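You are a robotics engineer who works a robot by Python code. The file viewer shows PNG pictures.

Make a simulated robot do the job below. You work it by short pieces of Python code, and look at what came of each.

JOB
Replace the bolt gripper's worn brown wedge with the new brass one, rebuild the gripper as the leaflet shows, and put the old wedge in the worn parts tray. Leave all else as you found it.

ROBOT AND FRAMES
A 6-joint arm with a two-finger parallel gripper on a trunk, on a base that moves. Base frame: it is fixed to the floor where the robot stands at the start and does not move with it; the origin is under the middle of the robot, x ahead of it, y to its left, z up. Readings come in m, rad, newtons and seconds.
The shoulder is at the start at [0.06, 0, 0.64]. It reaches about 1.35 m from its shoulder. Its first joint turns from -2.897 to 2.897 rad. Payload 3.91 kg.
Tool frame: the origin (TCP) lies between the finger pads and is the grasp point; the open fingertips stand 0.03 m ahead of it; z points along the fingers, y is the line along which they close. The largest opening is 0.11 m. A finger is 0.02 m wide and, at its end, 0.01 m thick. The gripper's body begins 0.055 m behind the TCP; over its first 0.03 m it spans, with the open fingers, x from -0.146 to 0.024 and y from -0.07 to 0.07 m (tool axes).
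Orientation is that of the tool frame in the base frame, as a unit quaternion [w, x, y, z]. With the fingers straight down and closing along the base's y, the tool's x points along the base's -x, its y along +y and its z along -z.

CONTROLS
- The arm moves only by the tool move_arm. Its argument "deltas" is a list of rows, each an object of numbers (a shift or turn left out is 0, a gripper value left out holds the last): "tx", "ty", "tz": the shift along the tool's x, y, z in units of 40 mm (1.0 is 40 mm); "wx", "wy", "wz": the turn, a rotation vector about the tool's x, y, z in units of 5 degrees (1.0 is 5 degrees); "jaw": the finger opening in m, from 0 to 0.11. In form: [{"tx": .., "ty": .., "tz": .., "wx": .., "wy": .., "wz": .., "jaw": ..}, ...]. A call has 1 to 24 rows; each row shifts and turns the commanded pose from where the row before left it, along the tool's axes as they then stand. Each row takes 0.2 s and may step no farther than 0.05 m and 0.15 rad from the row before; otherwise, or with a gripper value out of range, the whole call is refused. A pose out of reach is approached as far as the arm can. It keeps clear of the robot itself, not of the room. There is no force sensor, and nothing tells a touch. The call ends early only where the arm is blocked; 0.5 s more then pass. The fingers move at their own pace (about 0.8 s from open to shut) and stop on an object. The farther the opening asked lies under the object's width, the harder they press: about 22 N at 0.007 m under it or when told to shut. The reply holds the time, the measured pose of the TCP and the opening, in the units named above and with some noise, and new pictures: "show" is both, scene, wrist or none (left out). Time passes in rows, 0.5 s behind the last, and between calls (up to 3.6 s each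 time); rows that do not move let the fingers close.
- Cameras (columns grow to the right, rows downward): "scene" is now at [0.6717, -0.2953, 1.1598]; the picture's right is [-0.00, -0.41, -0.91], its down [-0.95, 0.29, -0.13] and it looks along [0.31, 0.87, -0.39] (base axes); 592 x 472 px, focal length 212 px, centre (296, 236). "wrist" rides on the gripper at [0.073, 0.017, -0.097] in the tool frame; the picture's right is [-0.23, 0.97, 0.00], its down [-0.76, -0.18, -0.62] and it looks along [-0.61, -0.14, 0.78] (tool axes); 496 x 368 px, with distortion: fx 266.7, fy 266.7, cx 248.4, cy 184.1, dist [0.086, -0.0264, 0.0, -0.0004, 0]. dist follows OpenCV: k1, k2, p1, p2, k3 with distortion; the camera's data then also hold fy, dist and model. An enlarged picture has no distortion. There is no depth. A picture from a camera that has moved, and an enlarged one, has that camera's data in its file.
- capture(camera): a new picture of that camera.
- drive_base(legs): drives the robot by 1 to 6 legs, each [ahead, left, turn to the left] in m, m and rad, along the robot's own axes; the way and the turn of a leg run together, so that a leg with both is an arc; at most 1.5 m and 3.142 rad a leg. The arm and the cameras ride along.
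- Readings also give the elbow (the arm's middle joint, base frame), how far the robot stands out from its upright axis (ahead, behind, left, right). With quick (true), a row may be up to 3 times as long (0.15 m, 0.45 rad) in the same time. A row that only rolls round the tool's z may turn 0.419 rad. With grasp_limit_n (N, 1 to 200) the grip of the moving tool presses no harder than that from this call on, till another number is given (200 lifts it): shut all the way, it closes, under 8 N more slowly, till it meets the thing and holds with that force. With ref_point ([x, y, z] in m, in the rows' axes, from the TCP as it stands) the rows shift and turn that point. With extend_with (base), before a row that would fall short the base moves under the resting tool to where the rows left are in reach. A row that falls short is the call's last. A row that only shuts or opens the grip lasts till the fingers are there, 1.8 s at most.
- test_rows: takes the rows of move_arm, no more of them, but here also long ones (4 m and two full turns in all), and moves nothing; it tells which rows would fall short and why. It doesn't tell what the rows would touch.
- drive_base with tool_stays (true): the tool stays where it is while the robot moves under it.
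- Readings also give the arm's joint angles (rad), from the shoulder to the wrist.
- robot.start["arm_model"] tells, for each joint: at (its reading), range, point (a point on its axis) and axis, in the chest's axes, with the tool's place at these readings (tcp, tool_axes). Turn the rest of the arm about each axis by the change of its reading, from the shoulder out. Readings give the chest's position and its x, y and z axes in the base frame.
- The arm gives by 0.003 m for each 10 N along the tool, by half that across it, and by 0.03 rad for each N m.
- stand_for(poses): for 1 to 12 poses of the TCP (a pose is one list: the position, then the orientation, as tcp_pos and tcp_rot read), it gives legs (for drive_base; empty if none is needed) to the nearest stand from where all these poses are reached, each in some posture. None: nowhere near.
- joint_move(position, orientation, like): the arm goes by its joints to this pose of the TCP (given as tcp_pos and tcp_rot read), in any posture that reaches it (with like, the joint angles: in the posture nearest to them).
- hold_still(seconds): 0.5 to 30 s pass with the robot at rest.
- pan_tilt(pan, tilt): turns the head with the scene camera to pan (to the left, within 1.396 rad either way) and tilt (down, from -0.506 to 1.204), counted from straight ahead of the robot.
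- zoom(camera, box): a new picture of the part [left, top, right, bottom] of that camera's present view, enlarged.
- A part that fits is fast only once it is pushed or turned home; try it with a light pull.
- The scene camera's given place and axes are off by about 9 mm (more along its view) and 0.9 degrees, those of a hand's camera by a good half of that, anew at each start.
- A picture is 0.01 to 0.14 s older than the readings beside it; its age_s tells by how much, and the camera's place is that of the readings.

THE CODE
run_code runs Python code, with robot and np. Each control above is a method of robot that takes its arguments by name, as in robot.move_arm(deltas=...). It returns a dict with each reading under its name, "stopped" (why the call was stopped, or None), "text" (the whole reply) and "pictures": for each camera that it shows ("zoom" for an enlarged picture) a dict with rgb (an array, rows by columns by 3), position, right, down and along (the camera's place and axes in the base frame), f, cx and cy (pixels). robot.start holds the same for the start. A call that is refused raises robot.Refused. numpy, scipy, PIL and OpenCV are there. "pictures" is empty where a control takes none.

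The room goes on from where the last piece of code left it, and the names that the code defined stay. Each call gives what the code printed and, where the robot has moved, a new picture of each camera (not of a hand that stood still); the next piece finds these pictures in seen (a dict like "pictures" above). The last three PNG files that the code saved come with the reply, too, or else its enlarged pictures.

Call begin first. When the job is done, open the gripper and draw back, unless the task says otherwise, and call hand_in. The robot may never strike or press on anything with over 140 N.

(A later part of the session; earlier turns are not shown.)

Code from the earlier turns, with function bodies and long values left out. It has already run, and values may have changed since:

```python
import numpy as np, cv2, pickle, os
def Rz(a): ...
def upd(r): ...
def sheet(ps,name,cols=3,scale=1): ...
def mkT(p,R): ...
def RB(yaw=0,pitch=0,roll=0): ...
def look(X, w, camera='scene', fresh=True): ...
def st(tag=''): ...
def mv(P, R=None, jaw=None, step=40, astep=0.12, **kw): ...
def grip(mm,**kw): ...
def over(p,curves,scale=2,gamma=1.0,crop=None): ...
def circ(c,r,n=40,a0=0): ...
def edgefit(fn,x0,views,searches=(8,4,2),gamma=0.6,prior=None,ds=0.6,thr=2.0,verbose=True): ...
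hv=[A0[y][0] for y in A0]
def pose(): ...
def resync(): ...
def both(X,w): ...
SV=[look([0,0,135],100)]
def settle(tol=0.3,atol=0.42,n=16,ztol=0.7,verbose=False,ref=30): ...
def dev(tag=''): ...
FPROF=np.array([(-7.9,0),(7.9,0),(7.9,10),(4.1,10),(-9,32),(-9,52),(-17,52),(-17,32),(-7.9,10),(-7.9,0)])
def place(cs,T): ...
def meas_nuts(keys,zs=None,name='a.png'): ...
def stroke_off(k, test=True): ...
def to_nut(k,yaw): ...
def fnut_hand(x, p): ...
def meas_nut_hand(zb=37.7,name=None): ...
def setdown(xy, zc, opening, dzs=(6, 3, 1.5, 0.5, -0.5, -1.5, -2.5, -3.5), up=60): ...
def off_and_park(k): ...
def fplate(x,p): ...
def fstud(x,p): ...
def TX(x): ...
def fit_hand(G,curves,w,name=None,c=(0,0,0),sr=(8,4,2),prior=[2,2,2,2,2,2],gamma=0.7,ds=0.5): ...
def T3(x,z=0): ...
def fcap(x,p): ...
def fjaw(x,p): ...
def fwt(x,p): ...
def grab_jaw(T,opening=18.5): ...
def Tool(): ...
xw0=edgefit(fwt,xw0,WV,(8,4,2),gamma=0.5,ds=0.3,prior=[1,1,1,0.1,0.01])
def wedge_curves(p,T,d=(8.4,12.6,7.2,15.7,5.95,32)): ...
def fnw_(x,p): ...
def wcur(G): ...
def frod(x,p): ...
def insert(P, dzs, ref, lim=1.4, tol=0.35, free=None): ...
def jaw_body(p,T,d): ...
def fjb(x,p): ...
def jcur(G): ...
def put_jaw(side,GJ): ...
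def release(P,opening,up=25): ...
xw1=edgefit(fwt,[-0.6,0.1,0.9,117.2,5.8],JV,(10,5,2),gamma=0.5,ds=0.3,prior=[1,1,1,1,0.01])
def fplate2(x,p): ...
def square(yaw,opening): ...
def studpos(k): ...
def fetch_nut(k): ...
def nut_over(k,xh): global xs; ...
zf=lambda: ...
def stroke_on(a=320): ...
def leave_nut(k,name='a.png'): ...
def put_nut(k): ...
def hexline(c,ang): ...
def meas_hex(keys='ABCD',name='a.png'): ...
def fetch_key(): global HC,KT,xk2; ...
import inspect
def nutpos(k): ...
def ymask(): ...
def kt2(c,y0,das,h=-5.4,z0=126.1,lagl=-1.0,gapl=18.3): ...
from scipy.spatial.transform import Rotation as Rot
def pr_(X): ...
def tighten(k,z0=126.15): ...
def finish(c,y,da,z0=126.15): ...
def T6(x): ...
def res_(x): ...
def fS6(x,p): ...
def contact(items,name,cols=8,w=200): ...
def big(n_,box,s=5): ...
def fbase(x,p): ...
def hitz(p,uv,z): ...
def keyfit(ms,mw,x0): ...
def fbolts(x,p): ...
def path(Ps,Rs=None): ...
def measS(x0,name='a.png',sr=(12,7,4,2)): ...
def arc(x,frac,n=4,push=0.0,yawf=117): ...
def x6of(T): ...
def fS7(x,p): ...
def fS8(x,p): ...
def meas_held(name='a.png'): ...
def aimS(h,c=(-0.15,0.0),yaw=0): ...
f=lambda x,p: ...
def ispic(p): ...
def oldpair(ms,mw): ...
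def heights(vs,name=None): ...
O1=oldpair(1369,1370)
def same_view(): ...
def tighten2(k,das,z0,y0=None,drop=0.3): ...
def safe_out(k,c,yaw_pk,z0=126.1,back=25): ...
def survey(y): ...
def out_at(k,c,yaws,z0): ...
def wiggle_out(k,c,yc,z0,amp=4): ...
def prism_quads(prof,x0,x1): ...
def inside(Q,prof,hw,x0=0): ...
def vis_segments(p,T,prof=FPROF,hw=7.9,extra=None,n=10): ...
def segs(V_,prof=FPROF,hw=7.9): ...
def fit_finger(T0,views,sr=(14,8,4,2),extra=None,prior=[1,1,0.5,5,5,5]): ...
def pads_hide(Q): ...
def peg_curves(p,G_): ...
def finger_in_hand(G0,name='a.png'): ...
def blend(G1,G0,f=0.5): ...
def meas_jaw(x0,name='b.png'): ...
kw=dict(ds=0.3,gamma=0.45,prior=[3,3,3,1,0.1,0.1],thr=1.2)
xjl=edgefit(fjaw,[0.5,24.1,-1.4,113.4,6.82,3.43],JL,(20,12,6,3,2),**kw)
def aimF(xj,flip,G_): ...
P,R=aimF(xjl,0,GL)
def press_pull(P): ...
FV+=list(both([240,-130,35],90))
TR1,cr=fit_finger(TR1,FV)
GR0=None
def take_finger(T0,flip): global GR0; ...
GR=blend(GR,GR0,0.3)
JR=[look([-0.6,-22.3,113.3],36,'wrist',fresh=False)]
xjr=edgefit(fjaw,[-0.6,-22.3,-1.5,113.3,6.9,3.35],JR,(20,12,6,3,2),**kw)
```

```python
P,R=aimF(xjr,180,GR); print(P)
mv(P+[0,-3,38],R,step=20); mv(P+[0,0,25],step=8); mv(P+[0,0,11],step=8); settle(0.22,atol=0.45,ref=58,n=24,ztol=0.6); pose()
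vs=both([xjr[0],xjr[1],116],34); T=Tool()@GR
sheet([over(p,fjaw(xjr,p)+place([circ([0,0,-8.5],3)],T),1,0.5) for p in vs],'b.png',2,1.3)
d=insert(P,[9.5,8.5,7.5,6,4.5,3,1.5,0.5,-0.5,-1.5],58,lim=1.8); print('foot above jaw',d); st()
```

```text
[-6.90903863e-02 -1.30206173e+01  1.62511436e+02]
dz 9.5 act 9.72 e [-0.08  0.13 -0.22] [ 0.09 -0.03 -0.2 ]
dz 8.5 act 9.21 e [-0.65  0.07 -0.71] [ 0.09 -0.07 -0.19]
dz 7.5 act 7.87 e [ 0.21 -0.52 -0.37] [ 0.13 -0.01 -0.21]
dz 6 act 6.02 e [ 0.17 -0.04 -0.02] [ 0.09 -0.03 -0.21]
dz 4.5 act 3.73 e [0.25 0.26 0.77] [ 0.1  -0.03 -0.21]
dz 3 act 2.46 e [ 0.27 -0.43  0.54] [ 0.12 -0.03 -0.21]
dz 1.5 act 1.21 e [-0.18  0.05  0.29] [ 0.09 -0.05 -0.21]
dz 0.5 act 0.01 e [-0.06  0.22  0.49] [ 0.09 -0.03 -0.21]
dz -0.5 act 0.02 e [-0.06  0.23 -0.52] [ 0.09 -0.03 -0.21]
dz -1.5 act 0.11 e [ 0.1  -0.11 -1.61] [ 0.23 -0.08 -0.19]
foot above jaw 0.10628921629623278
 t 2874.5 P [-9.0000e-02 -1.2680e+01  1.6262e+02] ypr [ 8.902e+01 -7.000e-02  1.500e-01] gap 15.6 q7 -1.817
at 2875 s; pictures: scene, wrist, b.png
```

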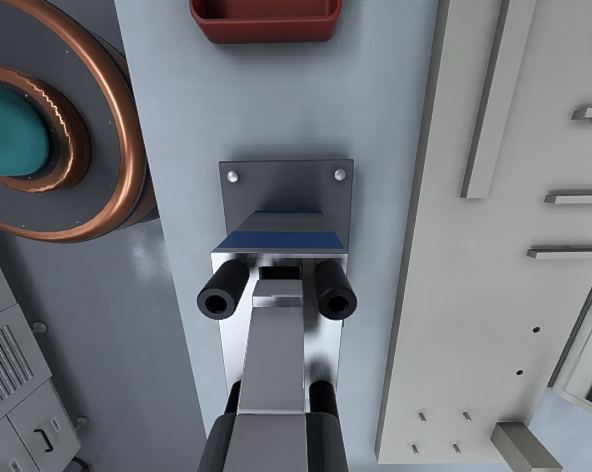

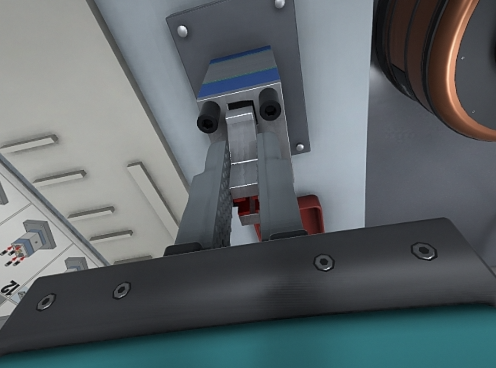

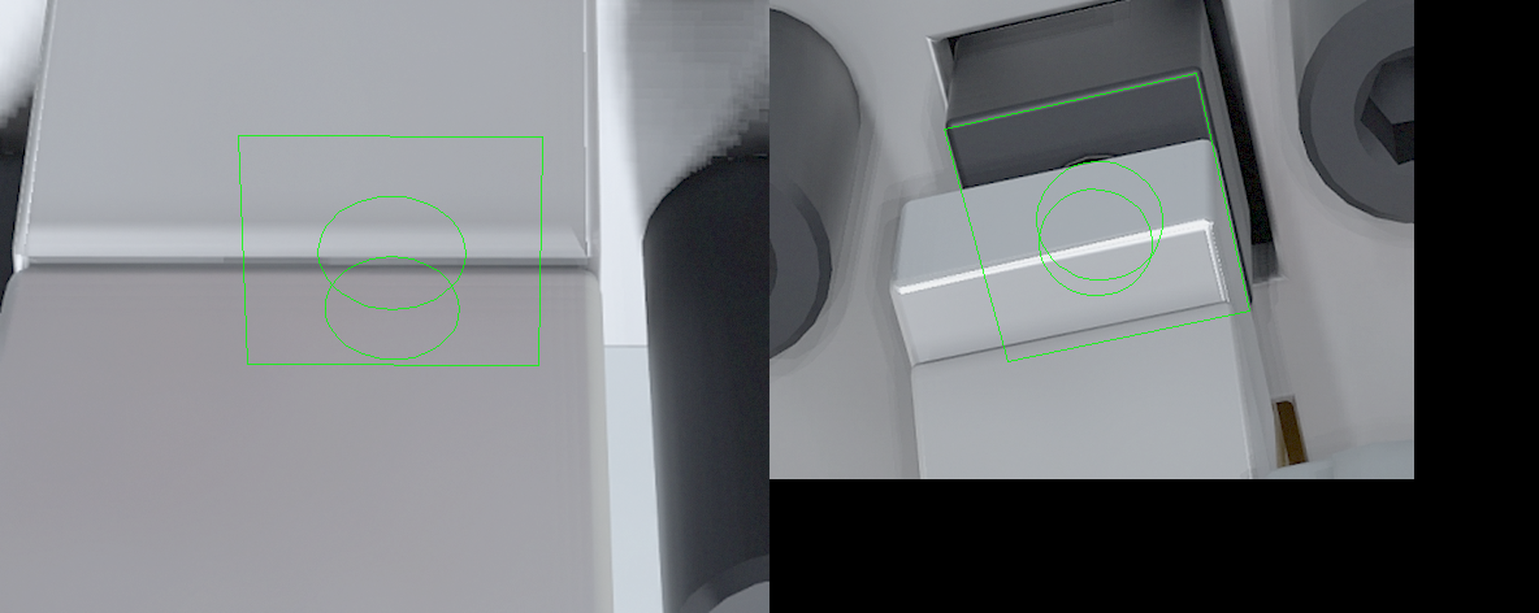

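```python
press_pull(P); st()
```

```text
dz -2.5 act 0.11 [-0.15 -0.2  -2.61] [ 0.16 -0.24 -0.17]
dz -3.5 act 0.04 [-0.24 -0.17 -3.54] [ 0.17 -0.24 -0.16]
dz -1.5 act 0.14 [-0.37 -0.06 -1.64] [ 0.1  -0.34 -0.17]
dz 0 act 0.08 [-0.07  0.02 -0.08] [ 0.06 -0.14 -0.21]
dz 0.8 act 0.4 [ 0.06 -0.5   0.4 ] [ 0.15 -0.05 -0.21]
dz 1.6 act 0.42 [ 0.02 -0.59  1.18] [ 0.17 -0.03 -0.21]
dz 2.2 act 0.43 [ 0.02 -0.58  1.77] [ 0.17 -0.03 -0.21]
dz 0 act 0.1 [ 0.16 -0.42 -0.1 ] [ 0.15 -0.02 -0.21]
 t 2880.1 P [ -0.23 -12.6  162.61] ypr [89.04 -0.15  0.09] gap 15.6 q7 -1.819
at 2880 s; pictures: scene, wrist
```

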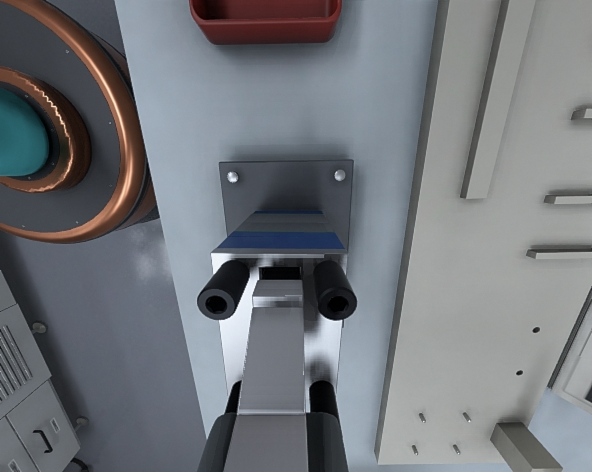

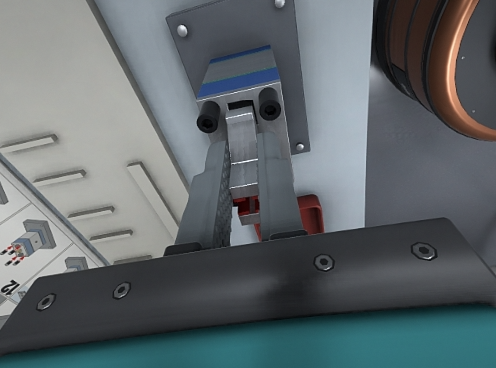

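```python
mv(P+[0,0,-2.5]); upd(robot.move_arm(deltas=[{}]))
release(P,30,up=45); mv([0,0,240],90); resync(); mv([30,1,240],0); mv([30,1,229],0); settle(0.6,atol=0.5); upd(robot.hold_still(seconds=0.5))
E1=list(both([0,0,135],110))
mv([10,0,235],50); settle(0.8,atol=0.5); upd(robot.hold_still(seconds=0.5)); E1+=list(both([0,0,135],110))
def other(Tn):
    Ti=np.linalg.inv(Tn)
    return lambda Q: bool(inside(Q@Ti[:3,:3].T+Ti[:3,3],FPROF,7.9).any())
TLn=mkT([*xjl[:2],113.2],Rz(np.radians(-1.5))); TRn=mkT([*xjr[:2],113.2],Rz(np.radians(178.5)))
TLf,cl=fit_finger(TLn,E1,extra=other(TRn),sr=(8,4,2)); TRf,cr=fit_finger(TRn,E1,extra=other(TLn),sr=(8,4,2))
TLo,_=fit_finger(mkT([0,23.4,113.2],np.eye(3)),list(SV)+list(hv),extra=other(TRn),sr=(8,4,2)); TRo,_=fit_finger(mkT([0,-23.4,113.2],Rz(np.pi)),list(SV)+list(hv),extra=other(TLn),sr=(8,4,2))
for n_,T_ in (('L now',TLf),('R now',TRf),('L before',TLo),('R before',TRo)): print(n_,np.round(T_[:3,3],2),np.round(Rot.from_matrix(T_[:3,:3]).as_euler('xyz',degrees=True),2))
sheet([SV[0]['rgb'],E1[0]['rgb'],E1[2]['rgb'],E1[3]['rgb']],'a.png',2,1.2)
```

```text
fit [ 0.02 -0.22 -0.12 -0.04  0.04  0.6 ] n 1635 med 0.55 inl 0.76
fit [-0.   -0.01 -0.   -0.02  0.01 -0.02] n 1634 med 0.56 inl 0.76
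fit [ 0.02 -0.52 -0.27 -0.05 -0.   -0.29] n 1610 med 0.53 inl 0.73
fit [-0.    0.   -0.    0.    0.    0.02] n 1605 med 0.53 inl 0.72
fit [-0.02 -0.06 -0.28 -0.17  0.07 -0.36] n 2051 med 0.56 inl 0.69
fit [-0.01  0.01 -0.02  0.02  0.02  0.01] n 2061 med 0.56 inl 0.69
fit [ 0.03 -0.03 -0.35 -0.04 -0.12  0.05] n 2169 med 0.49 inl 0.77
fit [ 0.    0.   -0.    0.   -0.01  0.01] n 2168 med 0.49 inl 0.78
L now [  0.56  23.38 113.08] [-0.06  0.04 -0.92]
R now [ -0.54 -22.11 112.92] [-5.0000e-02 -0.0000e+00  1.7822e+02]
L before [-3.000e-02  2.335e+01  1.129e+02] [-0.15  0.08 -0.35]
R before [-3.0000e-02 -2.3370e+01  1.1285e+02] [-4.0000e-02 -1.2000e-01 -1.7994e+02]
at 2897 s; pictures: scene, wrist, a.png
```

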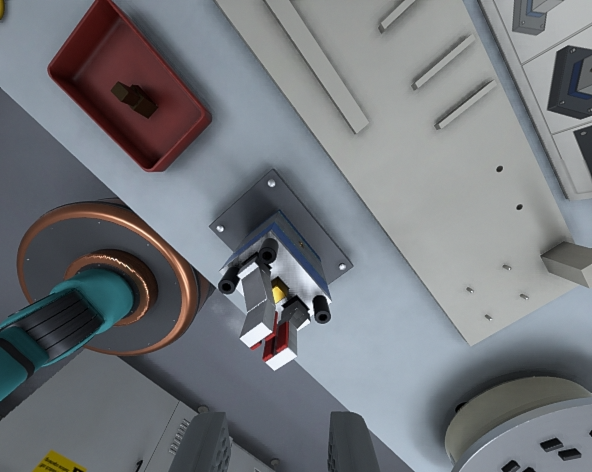

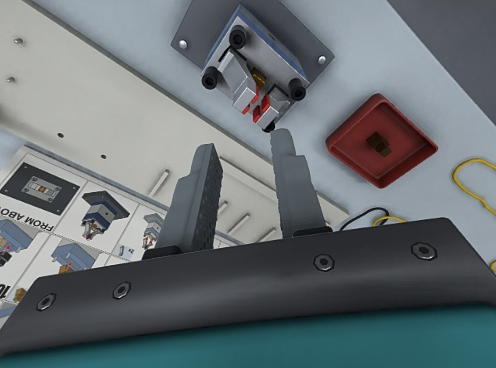

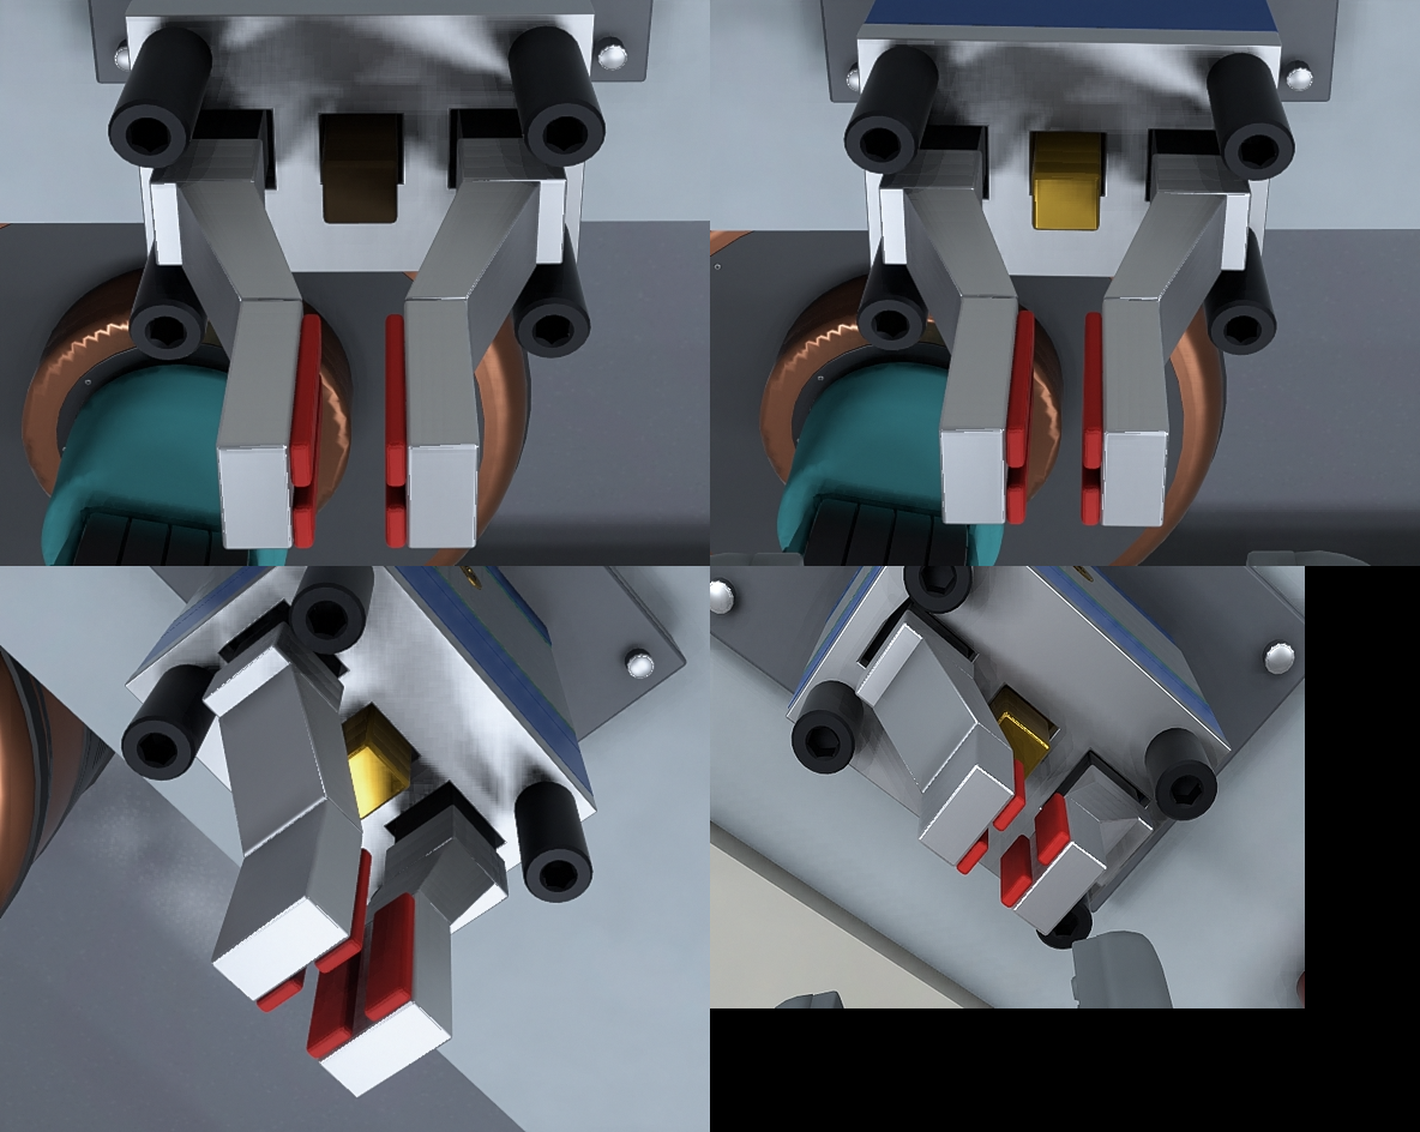

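```python
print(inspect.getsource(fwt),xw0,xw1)
mv([30,1,229],0); settle(0.6,atol=0.5); upd(robot.hold_still(seconds=0.5)); pose()
E2=[look([0,0,115],100,c_,fresh=False) for c_ in ('scene','wrist')]
for nm,vs in (('before',O1),('before SV',list(SV)),('now',E2)):
    print(nm); x=edgefit(fwt,xw1,vs,(10,6,3,2),ds=0.3,gamma=0.6,prior=[3,3,3,3]+[0.05]*(len(xw1)-4)); heights(vs)
side=[]
for P_,yy in (([30,0,235],0),([0,40,235],90),([0,-40,235],-90),([-30,0,235],-170)):
    if yy==-90: mv([0,0,240],0)
    mv(P_,yy); upd(robot.hold_still(seconds=0.7)); side.append(look([0,0,70],150))
sheet([over(p,[],1,0.75) for p in side],'a.png',2,1.25)
```

```text
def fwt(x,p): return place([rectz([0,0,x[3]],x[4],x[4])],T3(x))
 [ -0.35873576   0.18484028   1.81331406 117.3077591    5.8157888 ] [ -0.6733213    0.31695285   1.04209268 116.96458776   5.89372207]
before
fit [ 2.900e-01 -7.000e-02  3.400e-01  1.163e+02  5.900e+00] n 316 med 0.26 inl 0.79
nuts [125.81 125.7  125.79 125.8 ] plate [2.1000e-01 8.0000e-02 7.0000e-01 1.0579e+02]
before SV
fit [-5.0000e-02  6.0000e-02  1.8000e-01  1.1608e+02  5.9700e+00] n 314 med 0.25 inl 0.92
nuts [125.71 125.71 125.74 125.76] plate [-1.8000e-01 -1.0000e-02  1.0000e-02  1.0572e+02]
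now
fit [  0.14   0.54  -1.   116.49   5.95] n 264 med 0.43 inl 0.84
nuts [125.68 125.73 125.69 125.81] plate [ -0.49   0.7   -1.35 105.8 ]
at 2917 s; pictures: scene, wrist, a.png
```

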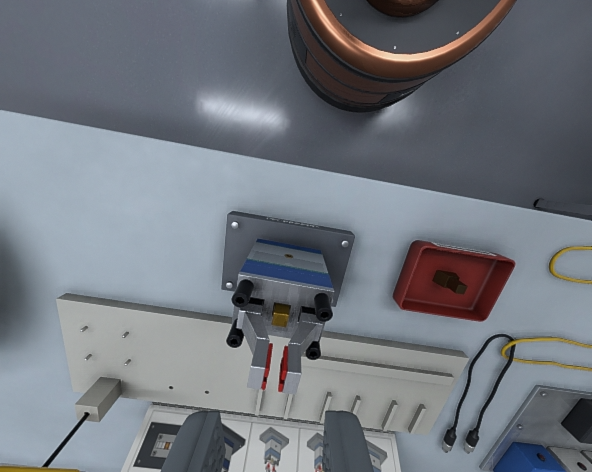

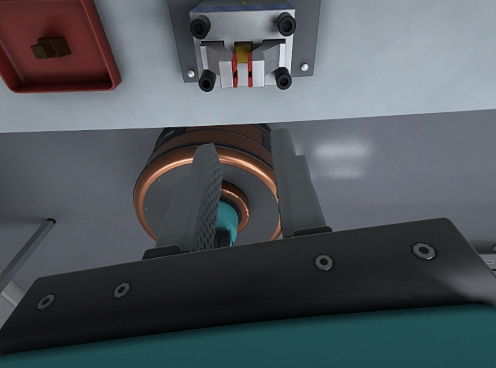

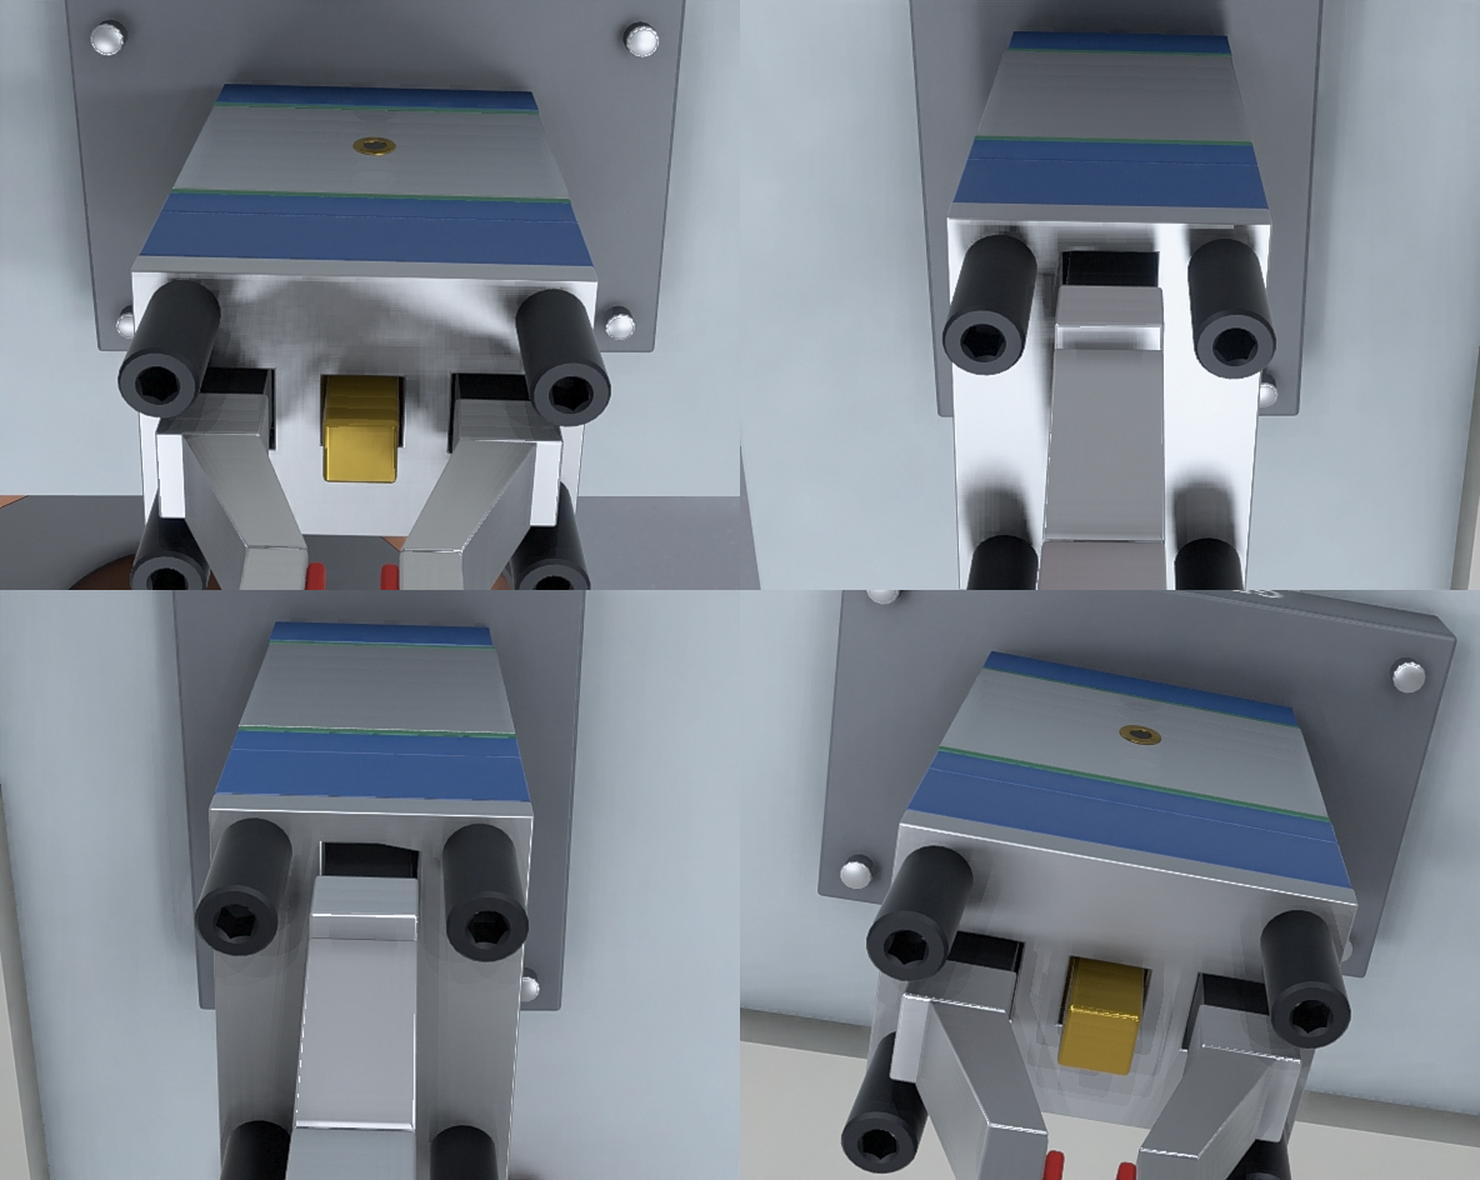

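```python
mv([-30,0,300],-170); mv([-30,0,320],-85); mv([-40,0,380],0,jaw=110); upd(robot.hold_still(seconds=1.0))
a=look([-10,210,20],170); b=look([250,-230,70],260); c_=look([0,0,90],230)
mv([-140,0,430],0); upd(robot.hold_still(seconds=2.0))
sheet([over(p,[],1,0.75) for p in (a,b,c_)]+[robot.start['pictures']['scene']['rgb']],'a.png',2,1.2); st()
```

```text
t 2929.0 P [-141.02   -0.64  429.12] ypr [-0.12 -0.21 -0.03] gap 109.9 q7 -0.312
at 2929 s; pictures: scene, wrist, a.png
```

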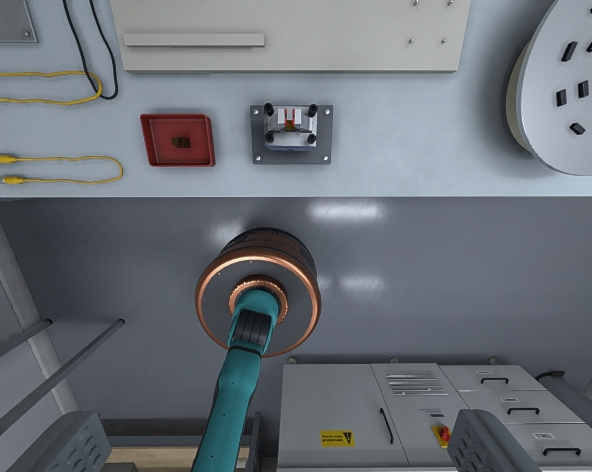

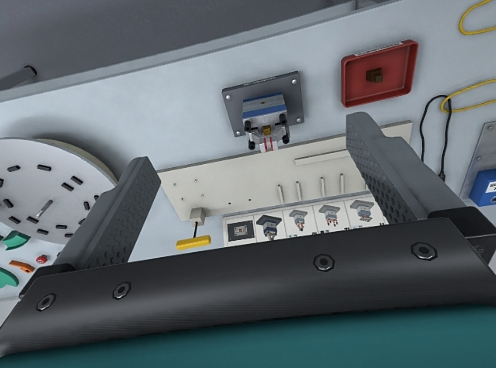

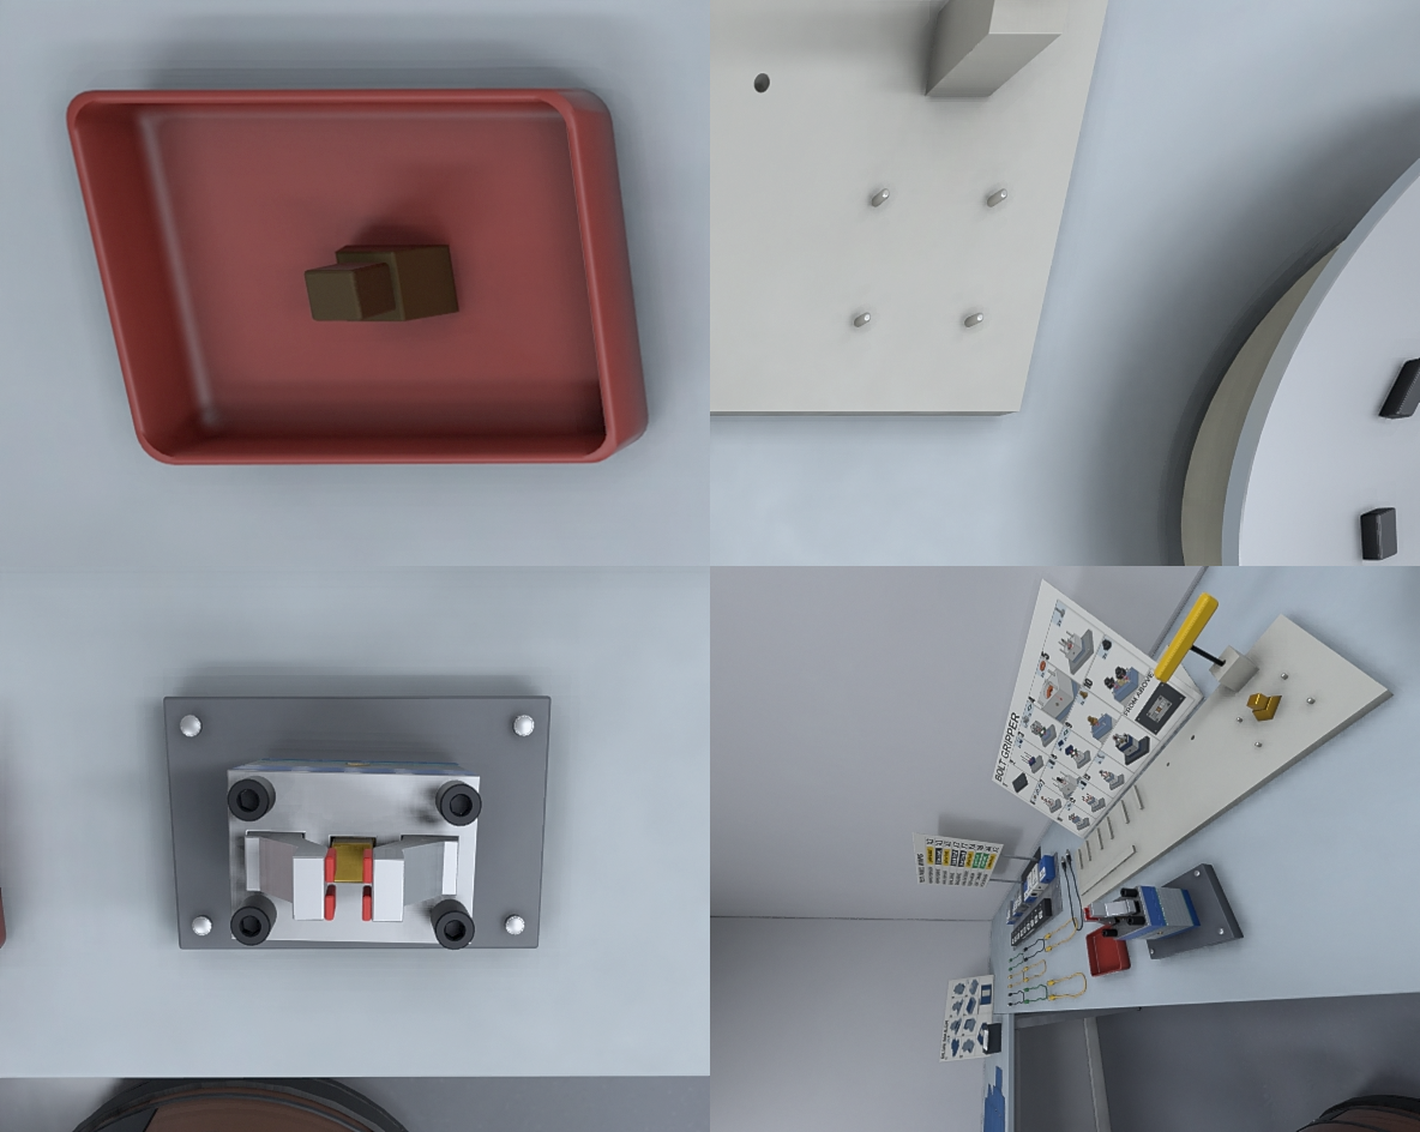

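Request:
hand_in()

```text
Handed in.
```

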